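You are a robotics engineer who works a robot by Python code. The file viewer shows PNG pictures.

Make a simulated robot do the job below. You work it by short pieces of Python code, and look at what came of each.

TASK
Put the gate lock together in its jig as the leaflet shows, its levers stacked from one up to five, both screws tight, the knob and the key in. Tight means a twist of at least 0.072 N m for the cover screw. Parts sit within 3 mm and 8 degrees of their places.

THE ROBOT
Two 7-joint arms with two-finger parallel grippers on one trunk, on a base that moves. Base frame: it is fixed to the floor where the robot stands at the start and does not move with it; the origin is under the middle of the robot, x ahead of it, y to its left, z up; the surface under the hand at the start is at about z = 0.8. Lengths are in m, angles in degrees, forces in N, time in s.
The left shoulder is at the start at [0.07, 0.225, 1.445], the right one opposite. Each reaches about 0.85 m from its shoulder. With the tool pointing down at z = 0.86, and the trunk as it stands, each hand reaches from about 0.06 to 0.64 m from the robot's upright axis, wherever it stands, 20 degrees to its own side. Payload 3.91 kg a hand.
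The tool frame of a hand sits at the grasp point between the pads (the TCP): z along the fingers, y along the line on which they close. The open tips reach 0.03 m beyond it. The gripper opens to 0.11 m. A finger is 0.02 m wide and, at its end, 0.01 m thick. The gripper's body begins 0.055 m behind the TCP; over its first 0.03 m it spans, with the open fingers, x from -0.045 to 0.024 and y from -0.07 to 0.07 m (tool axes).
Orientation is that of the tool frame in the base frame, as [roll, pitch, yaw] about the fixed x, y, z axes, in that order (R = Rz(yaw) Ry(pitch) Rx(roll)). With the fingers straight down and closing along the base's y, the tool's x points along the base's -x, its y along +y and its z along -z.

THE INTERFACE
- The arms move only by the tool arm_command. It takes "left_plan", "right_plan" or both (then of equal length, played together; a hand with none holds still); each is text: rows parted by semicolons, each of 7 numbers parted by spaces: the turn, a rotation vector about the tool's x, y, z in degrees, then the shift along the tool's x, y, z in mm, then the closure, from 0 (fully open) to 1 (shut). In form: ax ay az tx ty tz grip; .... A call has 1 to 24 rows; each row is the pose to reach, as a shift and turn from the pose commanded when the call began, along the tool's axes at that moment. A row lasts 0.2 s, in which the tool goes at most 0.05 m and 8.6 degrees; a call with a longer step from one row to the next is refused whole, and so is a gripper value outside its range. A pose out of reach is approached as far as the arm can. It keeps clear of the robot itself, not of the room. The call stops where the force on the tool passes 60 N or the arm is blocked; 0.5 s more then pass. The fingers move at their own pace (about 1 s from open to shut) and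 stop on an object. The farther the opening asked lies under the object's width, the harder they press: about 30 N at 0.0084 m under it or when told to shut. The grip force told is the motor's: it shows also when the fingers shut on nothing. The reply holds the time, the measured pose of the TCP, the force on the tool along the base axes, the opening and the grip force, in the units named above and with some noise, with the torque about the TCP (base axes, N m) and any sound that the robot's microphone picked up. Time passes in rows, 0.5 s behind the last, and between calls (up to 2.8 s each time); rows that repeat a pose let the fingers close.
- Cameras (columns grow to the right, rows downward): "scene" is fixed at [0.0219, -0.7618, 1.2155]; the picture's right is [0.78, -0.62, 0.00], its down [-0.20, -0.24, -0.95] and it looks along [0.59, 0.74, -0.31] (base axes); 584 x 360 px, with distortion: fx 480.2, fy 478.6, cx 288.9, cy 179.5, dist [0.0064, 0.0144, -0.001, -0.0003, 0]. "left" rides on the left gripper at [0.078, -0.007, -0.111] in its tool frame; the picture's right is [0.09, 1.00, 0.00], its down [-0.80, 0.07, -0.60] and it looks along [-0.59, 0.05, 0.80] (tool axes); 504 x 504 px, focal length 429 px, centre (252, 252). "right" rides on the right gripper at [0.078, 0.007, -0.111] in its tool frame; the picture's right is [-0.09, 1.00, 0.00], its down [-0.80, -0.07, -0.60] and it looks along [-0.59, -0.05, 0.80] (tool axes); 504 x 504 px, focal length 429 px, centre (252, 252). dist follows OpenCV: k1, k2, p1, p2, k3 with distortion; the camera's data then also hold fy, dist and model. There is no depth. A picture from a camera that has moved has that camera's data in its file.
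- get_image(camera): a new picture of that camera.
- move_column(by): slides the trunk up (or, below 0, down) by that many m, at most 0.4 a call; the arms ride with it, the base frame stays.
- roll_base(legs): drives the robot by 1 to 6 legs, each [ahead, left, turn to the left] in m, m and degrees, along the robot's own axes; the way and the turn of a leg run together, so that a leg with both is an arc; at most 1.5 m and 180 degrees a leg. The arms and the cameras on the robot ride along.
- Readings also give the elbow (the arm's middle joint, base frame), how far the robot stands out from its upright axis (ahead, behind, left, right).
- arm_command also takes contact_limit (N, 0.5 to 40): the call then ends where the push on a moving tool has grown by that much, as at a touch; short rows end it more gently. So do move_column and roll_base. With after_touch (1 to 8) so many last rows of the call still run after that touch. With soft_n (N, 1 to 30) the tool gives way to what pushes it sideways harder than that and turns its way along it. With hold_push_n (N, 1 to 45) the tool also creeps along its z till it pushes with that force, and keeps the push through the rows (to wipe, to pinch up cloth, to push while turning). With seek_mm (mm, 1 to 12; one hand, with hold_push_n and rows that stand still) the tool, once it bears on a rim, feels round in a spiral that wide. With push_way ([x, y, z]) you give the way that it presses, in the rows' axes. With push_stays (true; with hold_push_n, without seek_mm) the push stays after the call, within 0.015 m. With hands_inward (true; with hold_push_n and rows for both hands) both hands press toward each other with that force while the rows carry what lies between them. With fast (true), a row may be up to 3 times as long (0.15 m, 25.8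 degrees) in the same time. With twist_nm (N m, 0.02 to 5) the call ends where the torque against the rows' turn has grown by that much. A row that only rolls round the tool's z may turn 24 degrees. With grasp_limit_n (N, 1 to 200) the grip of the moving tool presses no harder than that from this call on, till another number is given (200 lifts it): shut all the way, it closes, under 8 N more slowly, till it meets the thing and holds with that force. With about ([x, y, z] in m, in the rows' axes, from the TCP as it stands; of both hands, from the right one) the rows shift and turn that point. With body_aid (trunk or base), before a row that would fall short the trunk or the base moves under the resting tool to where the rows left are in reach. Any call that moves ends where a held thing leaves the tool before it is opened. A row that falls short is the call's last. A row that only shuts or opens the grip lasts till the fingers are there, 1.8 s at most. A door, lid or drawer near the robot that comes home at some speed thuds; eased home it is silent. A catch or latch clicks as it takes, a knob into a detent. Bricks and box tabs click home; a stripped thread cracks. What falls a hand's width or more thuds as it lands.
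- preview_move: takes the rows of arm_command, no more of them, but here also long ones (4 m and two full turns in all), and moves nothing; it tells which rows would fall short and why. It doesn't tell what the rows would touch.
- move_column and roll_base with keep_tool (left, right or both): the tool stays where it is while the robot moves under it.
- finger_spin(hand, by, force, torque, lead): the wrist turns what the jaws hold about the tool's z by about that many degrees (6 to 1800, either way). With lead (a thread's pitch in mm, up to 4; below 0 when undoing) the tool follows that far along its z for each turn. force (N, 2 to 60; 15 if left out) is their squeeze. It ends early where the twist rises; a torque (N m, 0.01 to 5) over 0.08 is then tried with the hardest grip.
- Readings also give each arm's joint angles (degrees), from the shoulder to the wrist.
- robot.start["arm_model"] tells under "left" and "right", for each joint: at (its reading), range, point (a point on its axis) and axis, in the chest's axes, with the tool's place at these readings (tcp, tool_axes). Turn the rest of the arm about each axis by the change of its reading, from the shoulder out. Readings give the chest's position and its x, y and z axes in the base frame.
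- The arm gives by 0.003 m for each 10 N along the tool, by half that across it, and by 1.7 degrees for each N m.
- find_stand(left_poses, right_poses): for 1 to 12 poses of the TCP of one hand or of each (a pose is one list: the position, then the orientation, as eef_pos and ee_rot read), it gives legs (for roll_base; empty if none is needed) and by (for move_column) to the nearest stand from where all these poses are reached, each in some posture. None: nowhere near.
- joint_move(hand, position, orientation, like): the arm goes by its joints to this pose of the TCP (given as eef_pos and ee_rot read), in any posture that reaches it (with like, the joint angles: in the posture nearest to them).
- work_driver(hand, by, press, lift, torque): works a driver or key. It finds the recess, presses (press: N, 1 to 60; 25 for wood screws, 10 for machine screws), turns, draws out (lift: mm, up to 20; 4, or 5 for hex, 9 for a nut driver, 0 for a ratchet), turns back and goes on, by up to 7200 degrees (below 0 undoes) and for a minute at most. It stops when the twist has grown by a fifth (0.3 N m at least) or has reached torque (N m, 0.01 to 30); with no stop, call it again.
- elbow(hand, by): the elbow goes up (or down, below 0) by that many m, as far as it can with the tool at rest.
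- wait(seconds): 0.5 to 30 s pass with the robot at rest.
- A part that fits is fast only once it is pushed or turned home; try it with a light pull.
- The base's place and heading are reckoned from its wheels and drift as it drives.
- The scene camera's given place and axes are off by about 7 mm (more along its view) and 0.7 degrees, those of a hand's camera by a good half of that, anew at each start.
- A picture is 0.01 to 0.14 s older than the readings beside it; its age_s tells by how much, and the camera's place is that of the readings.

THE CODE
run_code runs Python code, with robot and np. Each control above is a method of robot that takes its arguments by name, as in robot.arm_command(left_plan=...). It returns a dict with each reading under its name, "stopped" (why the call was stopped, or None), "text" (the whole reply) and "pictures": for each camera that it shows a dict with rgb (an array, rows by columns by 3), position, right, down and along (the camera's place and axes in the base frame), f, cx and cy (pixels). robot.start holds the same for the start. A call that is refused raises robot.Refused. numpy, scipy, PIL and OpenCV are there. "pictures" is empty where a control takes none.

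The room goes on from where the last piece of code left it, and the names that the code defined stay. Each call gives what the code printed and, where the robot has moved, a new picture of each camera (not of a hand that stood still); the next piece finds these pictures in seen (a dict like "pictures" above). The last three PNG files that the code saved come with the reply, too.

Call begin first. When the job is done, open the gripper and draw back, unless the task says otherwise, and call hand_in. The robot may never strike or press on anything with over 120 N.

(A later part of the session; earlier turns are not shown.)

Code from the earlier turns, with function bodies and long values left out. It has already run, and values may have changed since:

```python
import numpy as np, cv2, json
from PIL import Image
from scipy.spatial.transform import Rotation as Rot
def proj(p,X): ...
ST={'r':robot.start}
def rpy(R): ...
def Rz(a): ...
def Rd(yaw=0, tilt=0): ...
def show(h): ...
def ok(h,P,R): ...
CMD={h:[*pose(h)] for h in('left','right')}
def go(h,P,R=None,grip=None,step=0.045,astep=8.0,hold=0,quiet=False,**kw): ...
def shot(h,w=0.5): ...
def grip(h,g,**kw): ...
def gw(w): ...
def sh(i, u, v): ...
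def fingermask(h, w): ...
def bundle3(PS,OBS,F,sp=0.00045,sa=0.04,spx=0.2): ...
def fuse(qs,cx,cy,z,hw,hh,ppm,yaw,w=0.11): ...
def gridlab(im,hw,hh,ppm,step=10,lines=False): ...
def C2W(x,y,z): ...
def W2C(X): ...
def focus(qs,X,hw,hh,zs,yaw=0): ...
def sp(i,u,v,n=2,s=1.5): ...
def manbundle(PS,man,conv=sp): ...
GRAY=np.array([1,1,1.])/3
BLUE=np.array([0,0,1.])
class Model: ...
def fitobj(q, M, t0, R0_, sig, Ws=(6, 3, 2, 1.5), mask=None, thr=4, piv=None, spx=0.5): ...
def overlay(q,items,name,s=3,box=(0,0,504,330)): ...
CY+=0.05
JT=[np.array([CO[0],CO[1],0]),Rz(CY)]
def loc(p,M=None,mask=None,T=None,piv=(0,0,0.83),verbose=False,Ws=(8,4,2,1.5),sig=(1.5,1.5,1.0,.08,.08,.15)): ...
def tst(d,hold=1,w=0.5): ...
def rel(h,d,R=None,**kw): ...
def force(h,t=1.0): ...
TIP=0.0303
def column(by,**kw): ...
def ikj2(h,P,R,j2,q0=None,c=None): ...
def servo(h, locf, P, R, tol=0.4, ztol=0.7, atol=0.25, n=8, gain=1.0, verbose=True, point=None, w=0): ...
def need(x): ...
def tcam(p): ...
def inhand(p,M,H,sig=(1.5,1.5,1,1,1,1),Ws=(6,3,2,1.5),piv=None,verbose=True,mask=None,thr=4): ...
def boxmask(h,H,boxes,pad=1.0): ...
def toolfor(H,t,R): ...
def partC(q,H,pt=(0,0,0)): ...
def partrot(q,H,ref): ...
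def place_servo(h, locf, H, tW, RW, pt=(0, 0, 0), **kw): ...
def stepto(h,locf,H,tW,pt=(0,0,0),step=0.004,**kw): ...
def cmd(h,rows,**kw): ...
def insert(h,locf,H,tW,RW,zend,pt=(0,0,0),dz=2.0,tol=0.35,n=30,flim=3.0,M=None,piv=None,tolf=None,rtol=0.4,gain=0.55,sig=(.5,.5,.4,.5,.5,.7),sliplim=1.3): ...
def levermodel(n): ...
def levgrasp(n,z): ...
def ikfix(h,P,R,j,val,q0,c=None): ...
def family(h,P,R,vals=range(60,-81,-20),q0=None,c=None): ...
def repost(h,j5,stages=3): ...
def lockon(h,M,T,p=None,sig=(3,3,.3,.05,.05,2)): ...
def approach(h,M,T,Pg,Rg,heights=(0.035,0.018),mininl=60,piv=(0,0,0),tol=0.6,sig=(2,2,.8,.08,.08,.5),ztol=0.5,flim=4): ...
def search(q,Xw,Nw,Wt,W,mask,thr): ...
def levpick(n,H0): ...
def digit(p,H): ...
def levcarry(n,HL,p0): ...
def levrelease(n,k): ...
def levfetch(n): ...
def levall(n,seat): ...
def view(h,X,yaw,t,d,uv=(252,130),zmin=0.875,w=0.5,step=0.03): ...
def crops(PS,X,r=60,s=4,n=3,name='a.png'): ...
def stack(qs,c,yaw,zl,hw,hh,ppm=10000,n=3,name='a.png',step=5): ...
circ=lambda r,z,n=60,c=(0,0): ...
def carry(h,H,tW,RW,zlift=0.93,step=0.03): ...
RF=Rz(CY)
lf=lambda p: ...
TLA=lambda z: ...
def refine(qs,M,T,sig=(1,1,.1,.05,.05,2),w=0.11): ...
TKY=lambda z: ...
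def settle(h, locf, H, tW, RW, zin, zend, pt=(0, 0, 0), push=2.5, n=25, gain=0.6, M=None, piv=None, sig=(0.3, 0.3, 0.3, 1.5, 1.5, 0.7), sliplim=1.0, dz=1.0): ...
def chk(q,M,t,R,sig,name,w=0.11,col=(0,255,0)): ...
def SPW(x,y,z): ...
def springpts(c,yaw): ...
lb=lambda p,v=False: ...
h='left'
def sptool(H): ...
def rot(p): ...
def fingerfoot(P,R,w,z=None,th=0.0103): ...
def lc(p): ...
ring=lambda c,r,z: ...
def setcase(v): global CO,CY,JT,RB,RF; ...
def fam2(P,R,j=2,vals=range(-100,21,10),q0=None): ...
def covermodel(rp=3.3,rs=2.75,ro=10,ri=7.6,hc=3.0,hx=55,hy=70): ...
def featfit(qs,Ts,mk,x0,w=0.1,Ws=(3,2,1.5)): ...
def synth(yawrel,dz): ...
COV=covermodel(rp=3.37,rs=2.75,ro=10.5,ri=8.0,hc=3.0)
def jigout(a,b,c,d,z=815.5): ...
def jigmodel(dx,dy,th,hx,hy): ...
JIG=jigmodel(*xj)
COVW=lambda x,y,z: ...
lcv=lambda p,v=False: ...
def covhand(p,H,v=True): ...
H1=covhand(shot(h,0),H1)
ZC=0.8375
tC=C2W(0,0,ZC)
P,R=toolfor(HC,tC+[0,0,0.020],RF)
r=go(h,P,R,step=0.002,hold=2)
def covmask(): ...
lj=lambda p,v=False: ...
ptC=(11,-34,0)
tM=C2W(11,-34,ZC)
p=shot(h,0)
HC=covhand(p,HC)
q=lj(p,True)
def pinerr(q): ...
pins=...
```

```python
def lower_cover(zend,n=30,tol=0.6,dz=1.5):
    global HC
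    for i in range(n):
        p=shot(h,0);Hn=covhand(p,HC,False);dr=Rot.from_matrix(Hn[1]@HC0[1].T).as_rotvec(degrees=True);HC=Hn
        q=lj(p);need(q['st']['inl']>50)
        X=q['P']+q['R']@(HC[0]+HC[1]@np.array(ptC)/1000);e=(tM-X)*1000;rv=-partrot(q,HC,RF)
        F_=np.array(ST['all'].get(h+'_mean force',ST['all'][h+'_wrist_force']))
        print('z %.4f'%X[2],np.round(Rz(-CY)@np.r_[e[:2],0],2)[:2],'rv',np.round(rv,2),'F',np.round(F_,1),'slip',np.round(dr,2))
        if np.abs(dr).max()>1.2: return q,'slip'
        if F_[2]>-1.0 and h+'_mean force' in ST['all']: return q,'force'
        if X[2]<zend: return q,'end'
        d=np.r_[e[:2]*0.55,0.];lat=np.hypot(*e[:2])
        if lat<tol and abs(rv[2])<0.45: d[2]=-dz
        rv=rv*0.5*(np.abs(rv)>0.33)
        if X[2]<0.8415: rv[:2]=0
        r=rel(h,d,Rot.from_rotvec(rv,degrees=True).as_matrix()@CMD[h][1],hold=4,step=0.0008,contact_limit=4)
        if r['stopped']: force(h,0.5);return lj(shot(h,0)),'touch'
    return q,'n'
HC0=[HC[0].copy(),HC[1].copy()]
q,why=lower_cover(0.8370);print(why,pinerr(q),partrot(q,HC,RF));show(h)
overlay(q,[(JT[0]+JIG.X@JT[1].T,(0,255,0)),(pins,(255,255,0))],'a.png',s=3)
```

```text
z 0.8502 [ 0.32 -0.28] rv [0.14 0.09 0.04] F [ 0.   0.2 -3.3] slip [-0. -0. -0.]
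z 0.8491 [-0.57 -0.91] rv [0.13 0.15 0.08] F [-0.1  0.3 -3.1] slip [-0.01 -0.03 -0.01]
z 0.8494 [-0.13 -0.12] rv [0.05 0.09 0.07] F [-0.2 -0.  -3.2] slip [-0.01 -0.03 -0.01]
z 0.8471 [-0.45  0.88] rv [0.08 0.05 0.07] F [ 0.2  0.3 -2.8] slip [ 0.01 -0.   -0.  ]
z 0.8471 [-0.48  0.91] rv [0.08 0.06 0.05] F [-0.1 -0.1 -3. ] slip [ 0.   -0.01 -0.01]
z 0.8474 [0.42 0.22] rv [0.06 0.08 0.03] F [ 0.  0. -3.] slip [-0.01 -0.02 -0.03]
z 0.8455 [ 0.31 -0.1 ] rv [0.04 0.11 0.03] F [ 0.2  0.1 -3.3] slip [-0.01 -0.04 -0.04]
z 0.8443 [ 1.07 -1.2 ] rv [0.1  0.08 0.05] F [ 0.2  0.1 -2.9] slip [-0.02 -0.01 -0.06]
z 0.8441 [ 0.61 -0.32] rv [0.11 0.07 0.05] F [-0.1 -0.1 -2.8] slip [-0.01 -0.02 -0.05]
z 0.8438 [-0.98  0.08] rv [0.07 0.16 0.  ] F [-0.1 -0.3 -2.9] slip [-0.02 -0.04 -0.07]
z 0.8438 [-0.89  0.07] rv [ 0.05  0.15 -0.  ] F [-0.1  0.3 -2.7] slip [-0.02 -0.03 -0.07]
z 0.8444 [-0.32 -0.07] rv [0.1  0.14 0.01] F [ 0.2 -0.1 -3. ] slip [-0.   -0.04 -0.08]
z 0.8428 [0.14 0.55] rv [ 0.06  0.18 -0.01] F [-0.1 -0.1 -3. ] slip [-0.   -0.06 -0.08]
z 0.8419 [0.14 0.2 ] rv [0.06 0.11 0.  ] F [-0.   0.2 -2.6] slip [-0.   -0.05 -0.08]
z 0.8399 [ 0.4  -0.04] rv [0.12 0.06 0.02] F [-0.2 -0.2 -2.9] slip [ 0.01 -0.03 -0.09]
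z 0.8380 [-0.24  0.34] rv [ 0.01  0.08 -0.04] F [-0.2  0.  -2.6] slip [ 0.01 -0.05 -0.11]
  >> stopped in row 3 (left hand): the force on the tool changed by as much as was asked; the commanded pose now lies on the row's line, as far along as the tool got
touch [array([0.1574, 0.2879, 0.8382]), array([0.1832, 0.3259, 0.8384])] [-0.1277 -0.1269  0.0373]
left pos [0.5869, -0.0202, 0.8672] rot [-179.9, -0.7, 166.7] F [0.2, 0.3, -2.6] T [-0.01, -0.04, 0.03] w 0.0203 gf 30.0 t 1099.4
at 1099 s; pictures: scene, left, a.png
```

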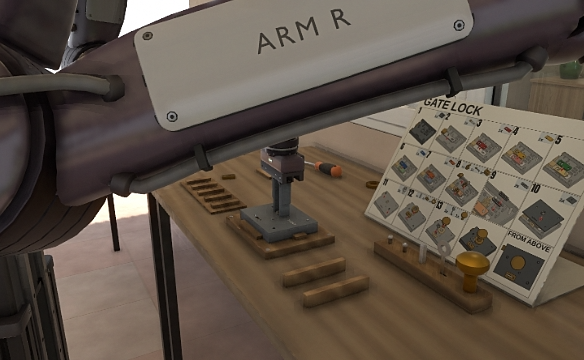

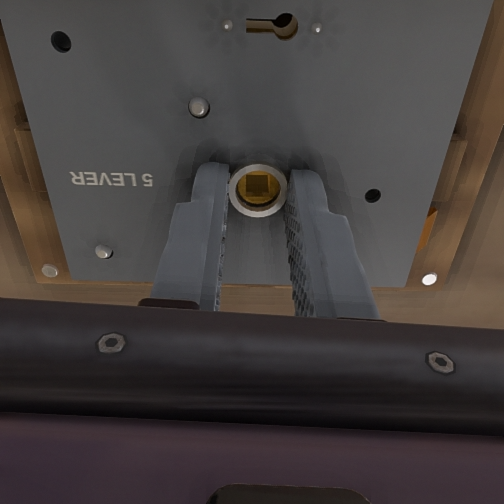

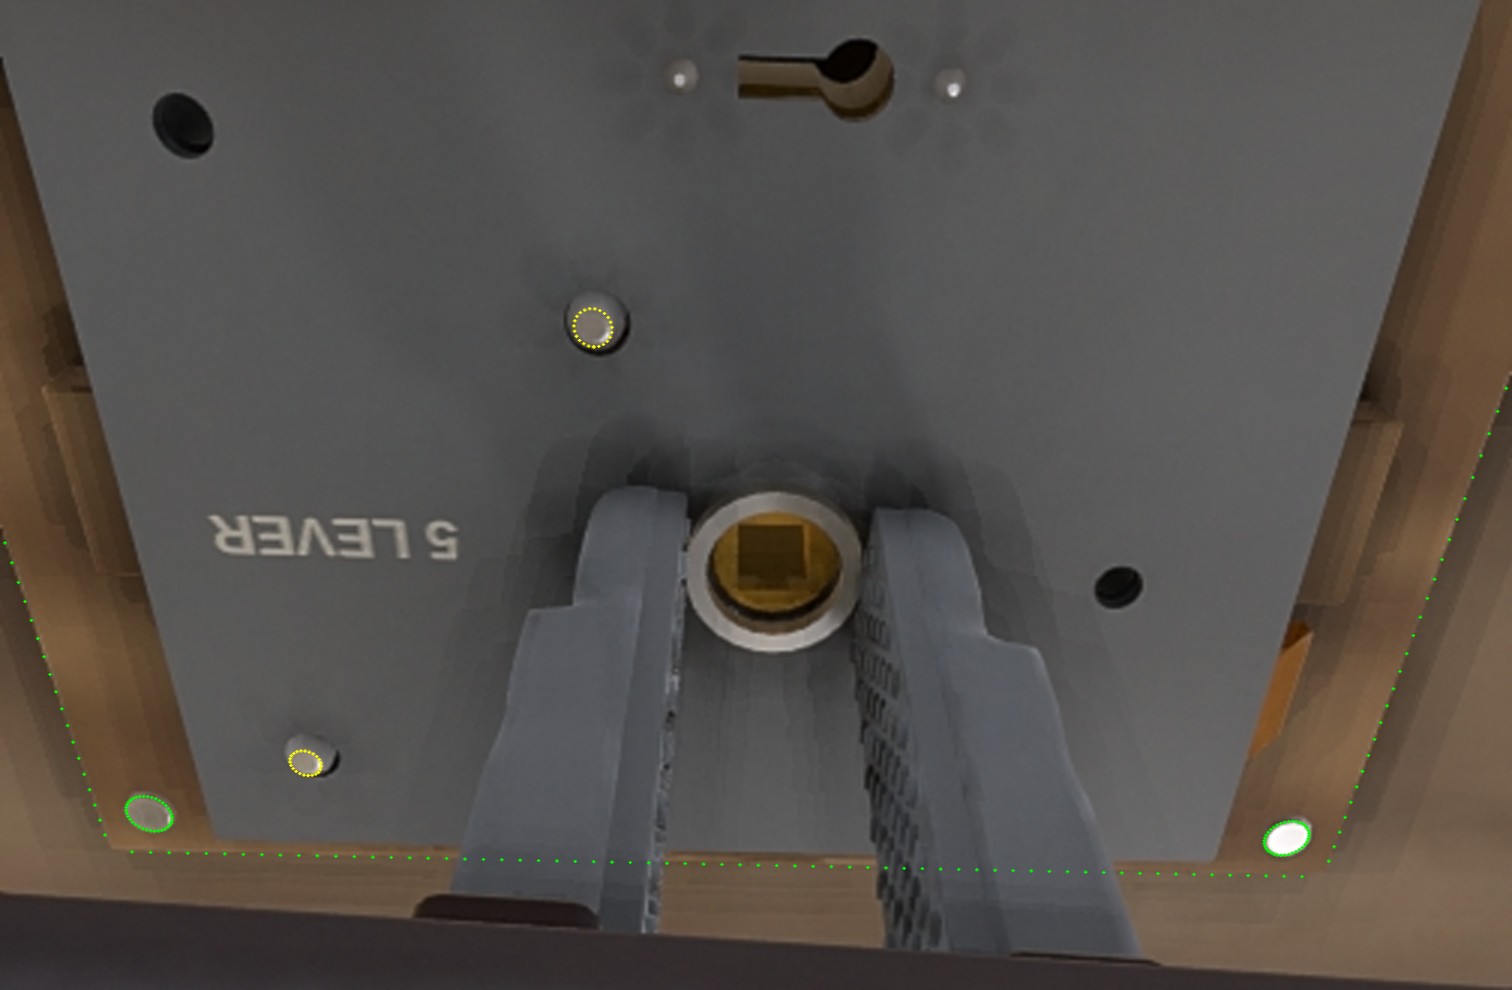

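```python
for i in range(6):
    r=rel(h,(0,0,-0.5),step=0.0005,hold=4);F_=np.array(ST['all'][h+'_mean force']);p=shot(h,0);HC=covhand(p,HC,False);q=lj(p);print(F_,pinerr(q),partrot(q,HC,RF))
    if F_[2]>0.5: break
r=grip(h,gw(0.032));show(h)
r=rel(h,(0,0,10),step=0.003,hold=1);r=rel(h,(0,0,40),step=0.015,hold=1);r=grip(h,gw(0.10))
p=shot(h,0.5);q=loc(p,JIG,verbose=True,Ws=(6,3,2,1.5),mask=None)
t,R_,s_=fitobj(q,COV,tC,RF,(1,1,1,1,1,1),mask=fingermask(h,0.1));print(W2C(t),rpy(RF.T@R_),s_['inl'],s_['rms'],s_['sd'])
overlay(q,[(JT[0]+JIG.X@JT[1].T,(0,255,0)),(t+COV.X@R_.T,(255,255,0))],'a.png',s=3)
```

```text
[-0.22 -0.05 -1.83] [array([0.2287, 0.5292, 0.8378]), array([0.3026, 0.6366, 0.8378])] [-0.0163  0.0004  0.106 ]
[-0.33 -0.07 -1.08] [array([ 0.2959, -0.1648,  0.8379]), array([ 0.3641, -0.0657,  0.8379])] [-0.018  -0.0023  0.0979]
[ 0.11 -0.44  1.99] [array([ 0.213 , -0.0294,  0.8379]), array([0.2782, 0.0654, 0.8379])] [-0.0227 -0.0171  0.0936]
left pos [0.5868, -0.0205, 0.8691] rot [180.0, -0.8, 166.7] F [0.0, -0.5, 0.6] T [-0.01, 0.01, 0.04] w 0.0324 gf 0.0 t 1103.8
loc 100 97 0.16 [ 0.71  0.11  0.28  0.   -0.   -0.04] [0.16 0.1  0.13 0.08 0.08 0.08]
[0.5524 0.1902 0.8379] [-0.0003  0.1055  0.1681] 303 0.16 [0.0559 0.045  0.1038 0.1308 0.1237 0.0642]
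at 1108 s; pictures: scene, left, a.png
```

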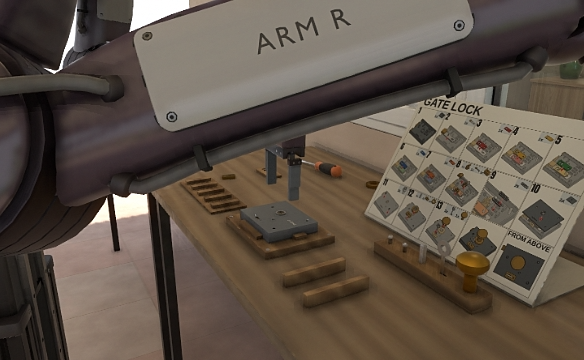

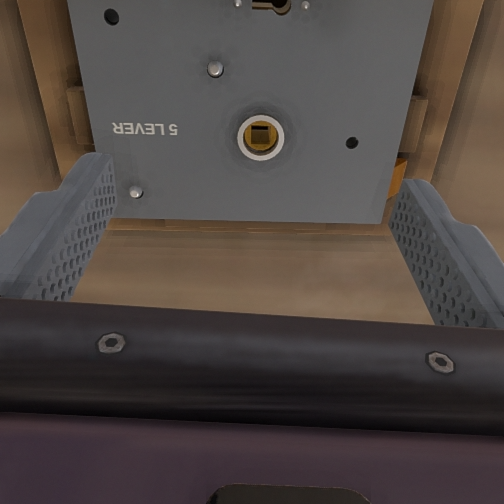

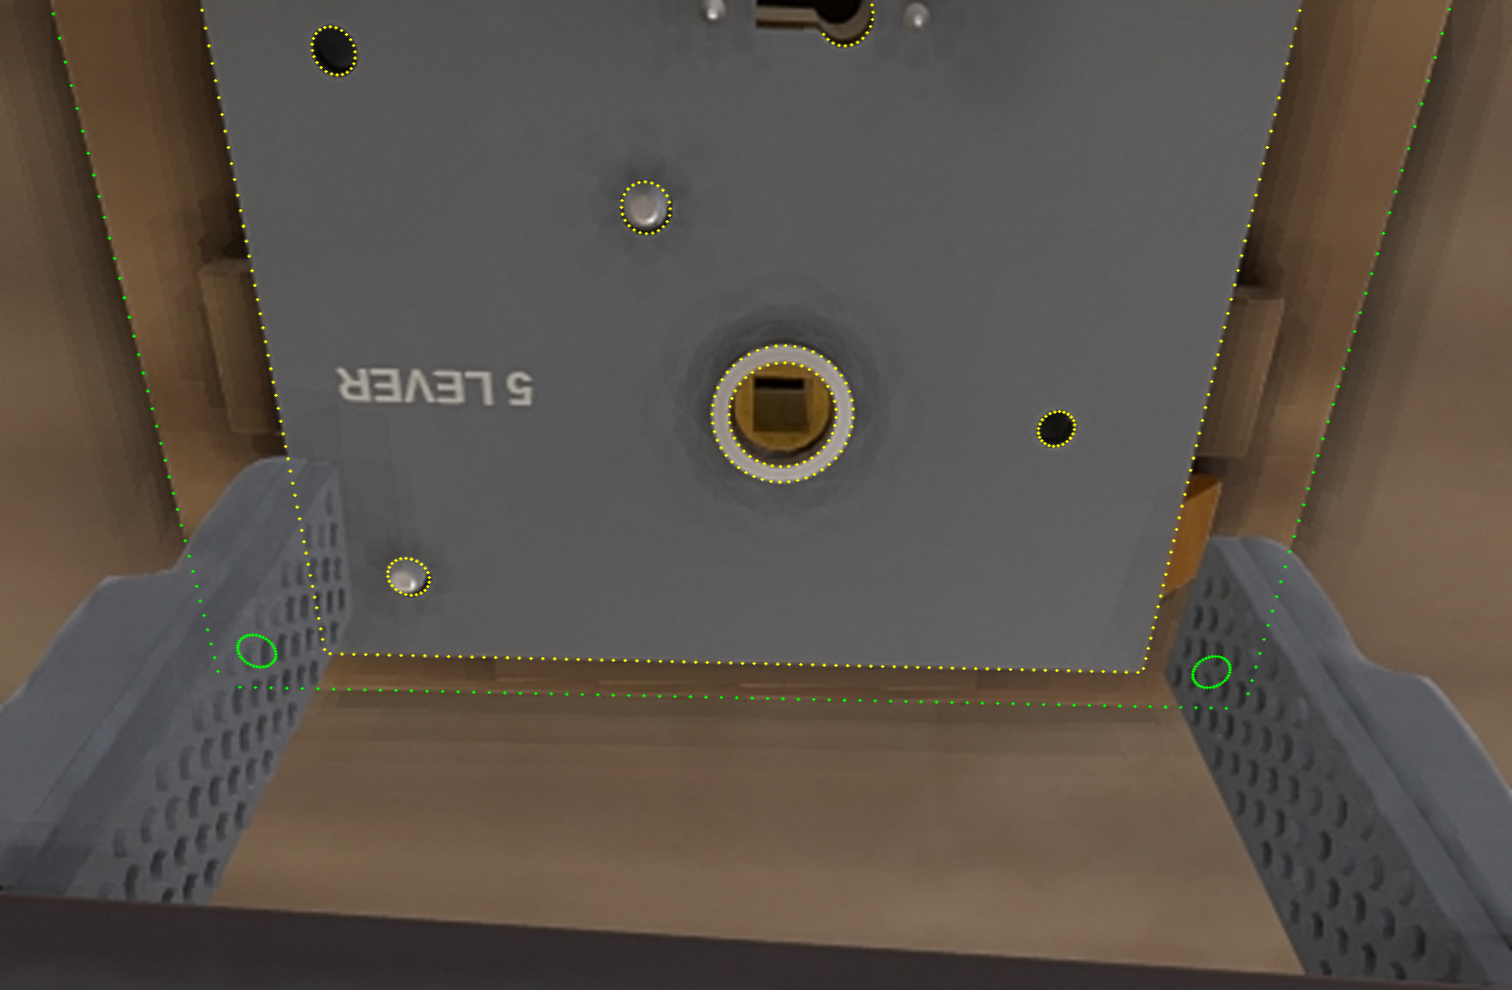

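```python
TCV=[C2W(0.3,0.1,0.8379),RF@Rz(0.12)]
rel(h,(0,0,30),step=0.02)
XR=np.array([0.672,-0.232,0.825])
RV=[]
for yaw,t,d in((CY-20,8,0.19),(CY-20,30,0.185),(CY-65,5,0.19),(CY-20,-14,0.185)):
    p=view(h,XR,yaw,t,d,uv=(262,150),zmin=0.872,step=0.02)
    if p is None: continue
    print(p['q'],p['tp']);RV.append(p)
cvr=crops(RV,XR,r=125,s=3,n=2)
```

```text
[4.3, 5.7, -9.0, 78.9, -21.4, -73.3, 24.2] [ 0.6659 -0.2326  0.8874]
[-8.5, 17.8, -21.3, 89.6, -3.6, -46.5, 25.3] [ 0.6491 -0.224   0.8792]
[13.7, 11.6, -11.3, 69.8, -54.7, -68.9, 11.5] [ 0.6667 -0.2316  0.89  ]
[27.3, 0.5, -4.0, 46.2, -33.7, -87.0, 30.6] [ 0.6869 -0.244   0.8821]
at 1119 s; pictures: scene, left, a.png
```

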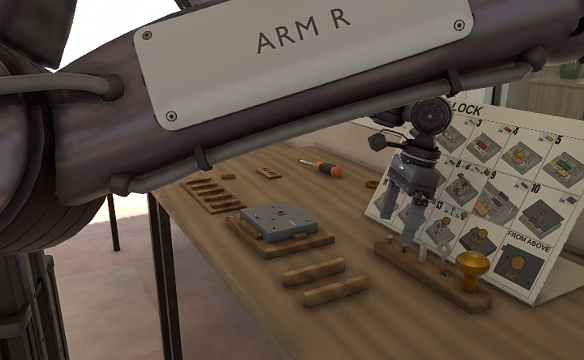

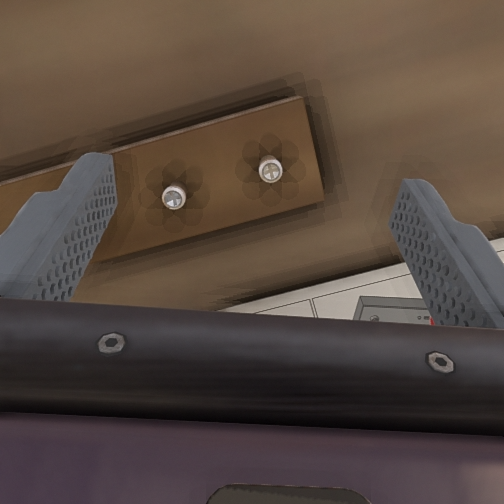

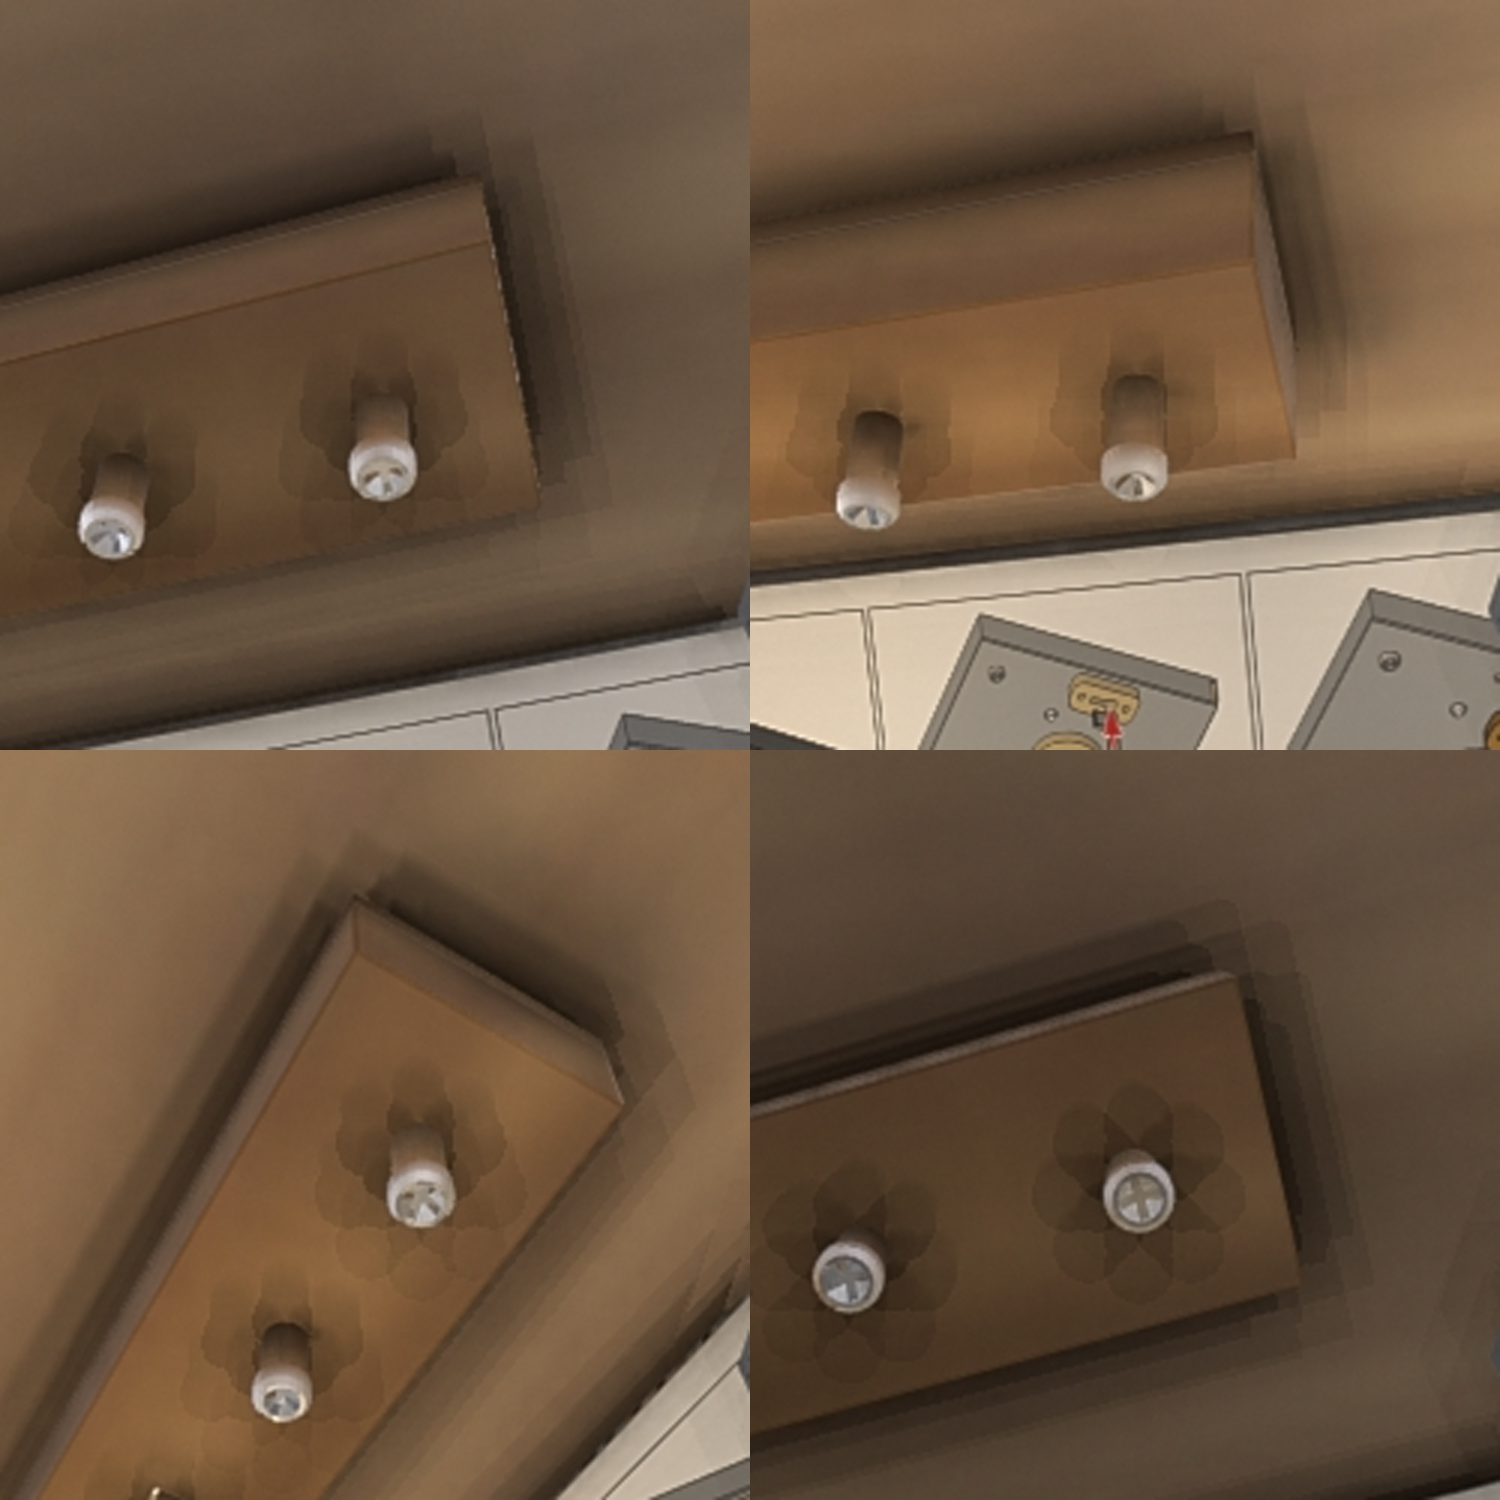

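```python
man={'h1':[(383,477),(1135,483),(421,1203),(1139,1199)],
'h2':[(110,538),(866,514),(281,1401),(845,1281)],
't1':[(489,241),(1254,262),(356,949),(1237,980)],
't2':[(541,503),(1296,457),(623,1103),(1299,1286)],
'b1':[(481,177),(1251,131),(354,897),None]}
FR,RC=manbundle(RV,man,cvr)
for k,v in FR.items(): print(k,np.round(v,4))
print(np.linalg.norm(FR['h1']-FR['h2']),np.degrees(np.arctan2(*(FR['h1']-FR['h2'])[:2][::-1])))
ims=[]
for k in('h1','h2'):
  row=[]
  for qq in RC:
    u,v=np.round(proj(qq,FR[k]-[0,0,0.004])).astype(int);off=(u-24,v-26)
    it=[(FR[k]+circ(r_,z_),c_) for r_,z_,c_ in((4.5,-1.5,(0,255,0)),(4.5,-3.5,(255,0,0)))]
    row.append(overlay(qq,it,None,s=10,box=(off[0],off[1],off[0]+48,off[1]+52)))
  ims.append(np.hstack(row))
Image.fromarray(np.vstack(ims)).save('a.png')
```

```text
px 0.31296845337343004 pose corr [0.2482 0.2694 0.1069] [0.0025 0.0036 0.0054]
h1 [ 0.6793 -0.2341  0.8377]
h2 [ 0.6725 -0.2736  0.8375]
t1 [ 0.6614 -0.2108  0.822 ]
t2 [ 0.7046 -0.2185  0.8211]
b1 [ 0.6616 -0.211   0.8001]
0.04009266092934674 80.18677670420972
at 1119 s; pictures: a.png
```

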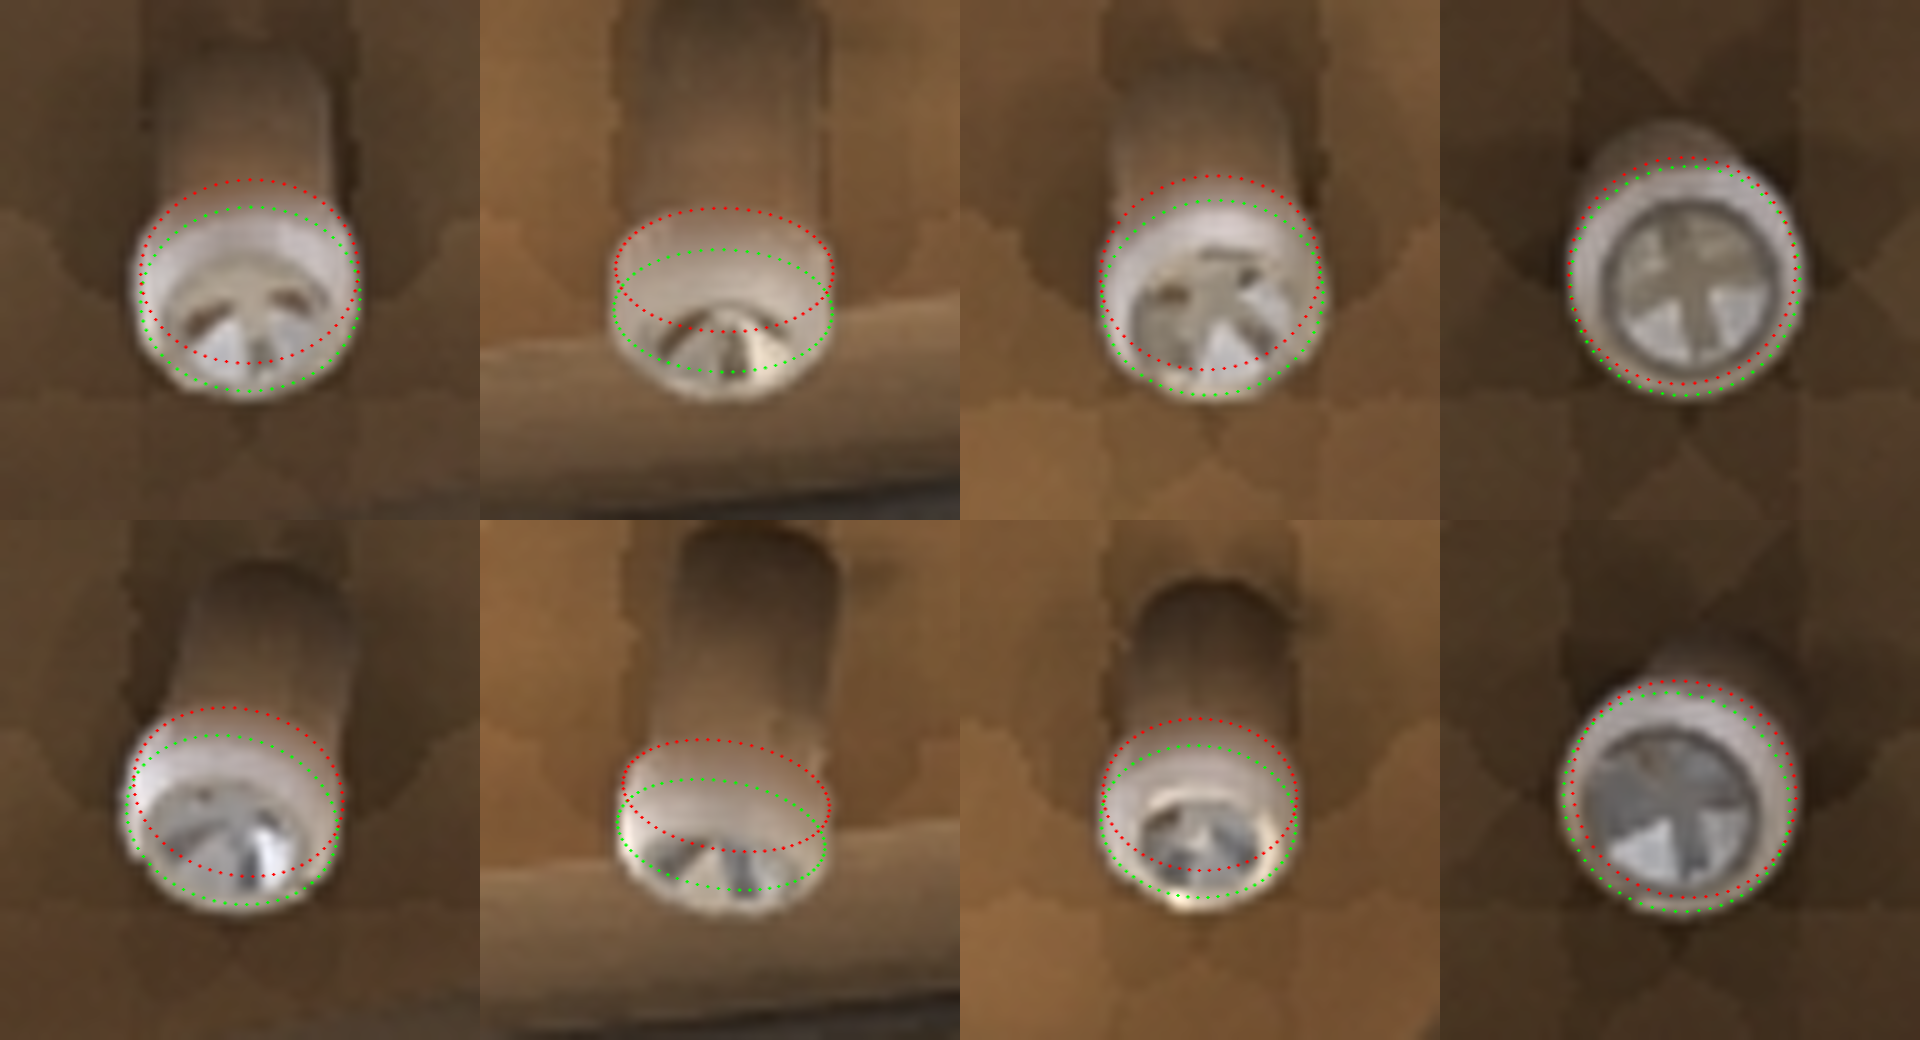

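```python
ryaw=-9.9
TR=[np.r_[FR['h1'][:2],0.8380],Rz(ryaw)]
RW_=lambda x,y,z: TR[0]+TR[1]@np.array([x,y,z])/1000
for k,v in FR.items(): print(k,np.round(TR[1].T@(v-TR[0])*1000,1))
SAT=np.array([1.,0,-1.])
Ts=[TR]*len(RC)
print('front bottom',featfit(RC,Ts,lambda x,z,s:Model().seg((x-s,-70,z),(x+s*0.25,18,z),(1,0,0),GRAY,step=1.5).done(),(-22,-38,0)))
print('far top',featfit(RC,Ts,lambda x,z,s:Model().seg((x-s,-70,z),(x+s*0.25,18,z),(-1,0,0),SAT,step=1.5).done(),(22,-16.5,0)))
print('end top',featfit(RC,Ts,lambda y,z:Model().seg((-20,y,z),(20,y,z),(0,-1,0),SAT,step=1.5).done(),(20,-16.5)))
def box3(x0,x1,y0,y1,z0,z1,n=40):
    L=np.linspace(0,1,n)[:,None];C_=[np.array([x,y,z],float) for x in(x0,x1) for y in(y0,y1) for z in(z0,z1)]
    return np.concatenate([a+(b-a)*L for i,a in enumerate(C_) for b in C_[i+1:] if (a!=b).sum()==1])/1000
ims=[overlay(qq,[(TR[0]+box3(-22,22,-100,20,-38.3,-16.3)@TR[1].T,(0,255,0))],None,s=3,box=(100,20,420,300)) for qq in RC]
Image.fromarray(np.vstack([np.hstack(ims[:2]),np.hstack(ims[2:])])).save('a.png')
```

```text
h1 [ 0.   0.  -0.3]
h2 [  0.1 -40.1  -0.5]
t1 [-21.6  19.9 -16. ]
t2 [ 22.2  19.7 -16.9]
b1 [-21.4  19.7 -37.9]
front bottom (array([-22.03, -38.19,   0.09]), 162, 0.22)
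far top (array([ 22.14, -16.4 ,   0.03]), 175, 0.24)
end top (array([ 20.06, -15.98]), 102, 0.47)
at 1119 s; pictures: a.png
```

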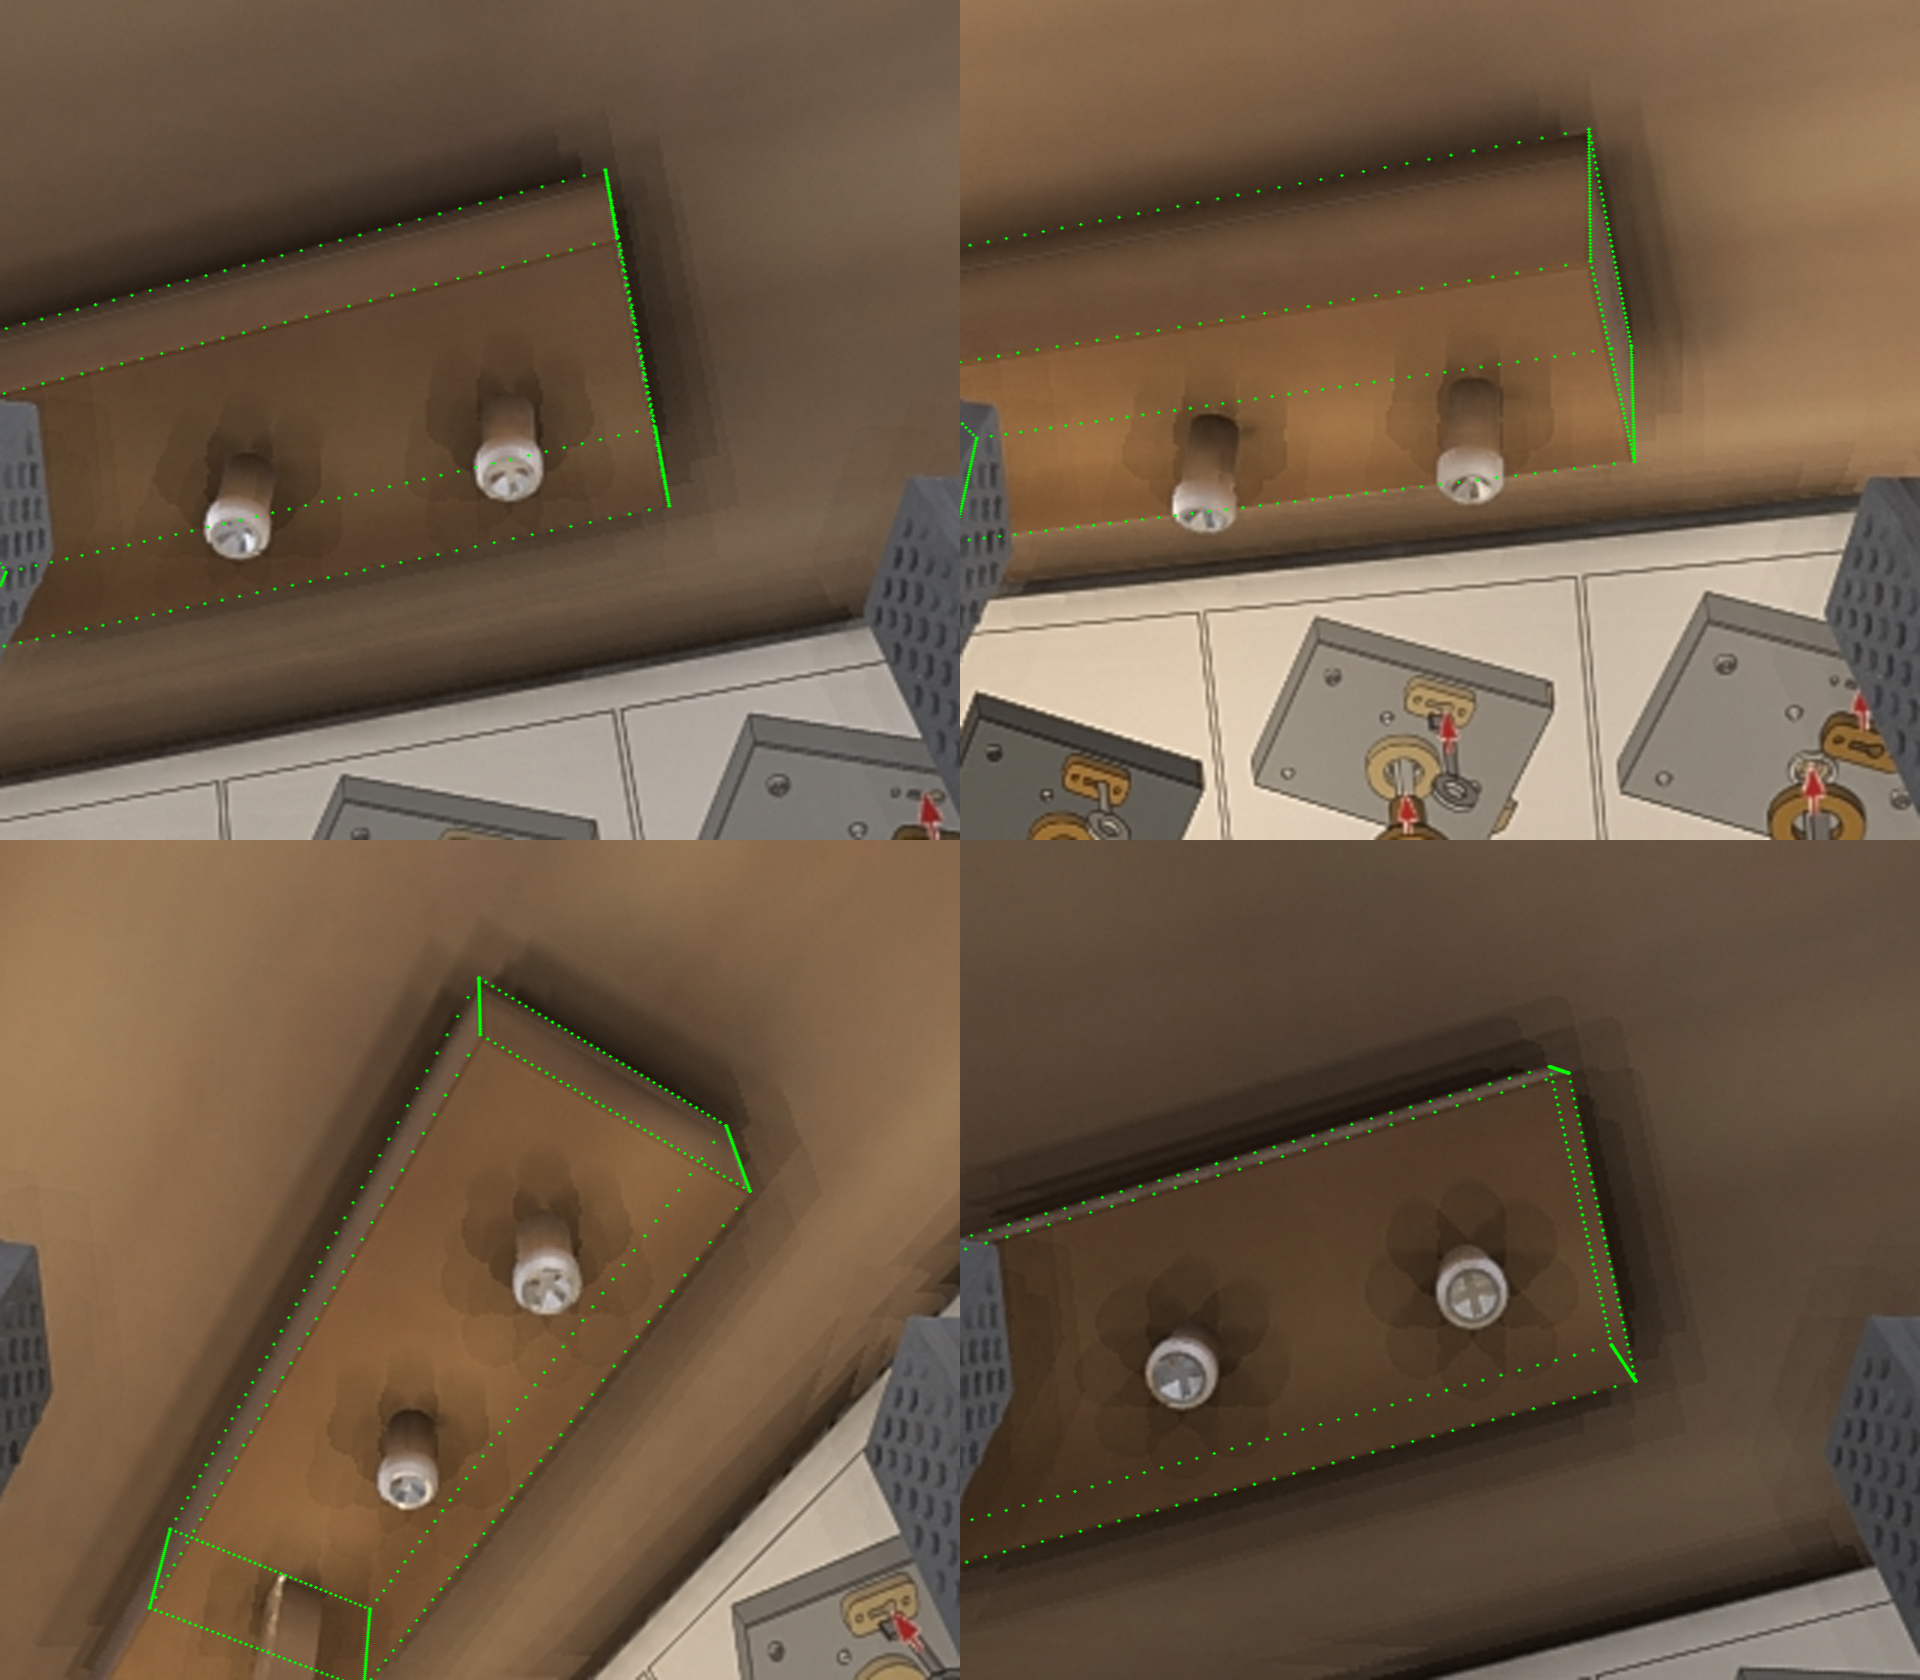

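```python
def rackmodel(heads=(0,-40),y0=-200):
    M=Model().seg((-22.0,y0,-38.2),(-22.0,18,-38.2),(1,0,0),GRAY,'fb',step=2).seg((22.1,y0,-16.4),(22.1,18,-16.4),(-1,0,0),SAT,'ft',step=2).seg((-20,20,-16.2),(20,20,-16.2),(0,-1,0),SAT,'end',step=1.5)
    for y in heads: M.circ((0,y,-1.5),4.75,1,BLUE,'h',n=36,a0=-130,a1=90)
    return M.done()
RACK=rackmodel(y0=-70)
for qq in RC:
    t,R_,s_=fitobj(qq,RACK,*TR,(1.5,1.5,1,.08,.08,.3),mask=fingermask(h,0.1));print(s_['n'],s_['inl'],s_['rms'],np.round(s_['v'],2),np.round(s_['sd'],2))
lr=lambda p,v=False: loc(p,RACK,T=TR,piv=(0,0,0),sig=(2,2,.7,.08,.08,.3),verbose=v)
Rg=Rd(ryaw-20);Pg=RW_(0,0,-5.0)+[0,0,TIP]
need(ok(h,Pg+[0,0,0.03],Rg));r=go(h,Pg+[0,0,0.03],Rg,step=0.015,hold=1,quiet=True);grip(h,gw(0.017));print(ST['all']['left_joint angles'])
q,H0=approach(h,RACK,TR,Pg,Rg,heights=(0.022,0.012),mininl=50,tol=0.45,ztol=0.7,flim=3)
print(H0[0]*1000,q['st']['sd']);show(h)
overlay(q,[(TR[0]+RACK.X@TR[1].T,(0,255,0))],'a.png',s=4,box=(60,40,460,330))
```

```text
171 169 0.2 [ 0.07 -0.11 -0.28  0.   -0.01 -0.08] [0.14 0.07 0.22 0.08 0.08 0.11]
123 85 0.59 [ 0.7  -0.17  0.08 -0.    0.01 -0.08] [0.37 0.1  0.24 0.08 0.08 0.2 ]
185 146 0.32 [ 0.33 -0.1  -0.56 -0.01 -0.04  0.06] [0.12 0.12 0.27 0.08 0.08 0.11]
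184 180 0.17 [-0.16  0.17  0.23 -0.   -0.04  0.04] [0.08 0.05 0.23 0.08 0.07 0.09]
[13.2, 4.4, -5.6, 69.1, -36.2, -80.4, 34.9]
  approach [ 1.25 -1.28 -9.41]
  servo [ 0.03 -0.29 -2.09] [ 0.15 -0.18 -0.16] 117 0.18
  servo [-0.71  0.31 -1.21] [ 0.04 -0.22 -0.21] 117 0.15
  servo [-0.15  0.51  0.37] [ 0.04 -0.25 -0.22] 120 0.16
  servo [-0.27  0.43  0.29] [ 0.01 -0.22 -0.24] 115 0.18
  servo [-0.68 -0.99  0.23] [ 0.06 -0.21 -0.21] 120 0.18
  servo [0.32 0.2  0.01] [ 0.16 -0.16 -0.2 ] 117 0.16
[-0.2064  0.4286 25.2868] [0.1149 0.0692 0.2151 0.0782 0.0765 0.1003]
left pos [0.6803, -0.2348, 0.8629] rot [-179.9, -0.2, 150.3] F [0.2, -0.3, -0.1] T [-0.03, -0.01, 0.06] w 0.0166 gf 0.1 t 1128.6
at 1129 s; pictures: scene, left, a.png
```

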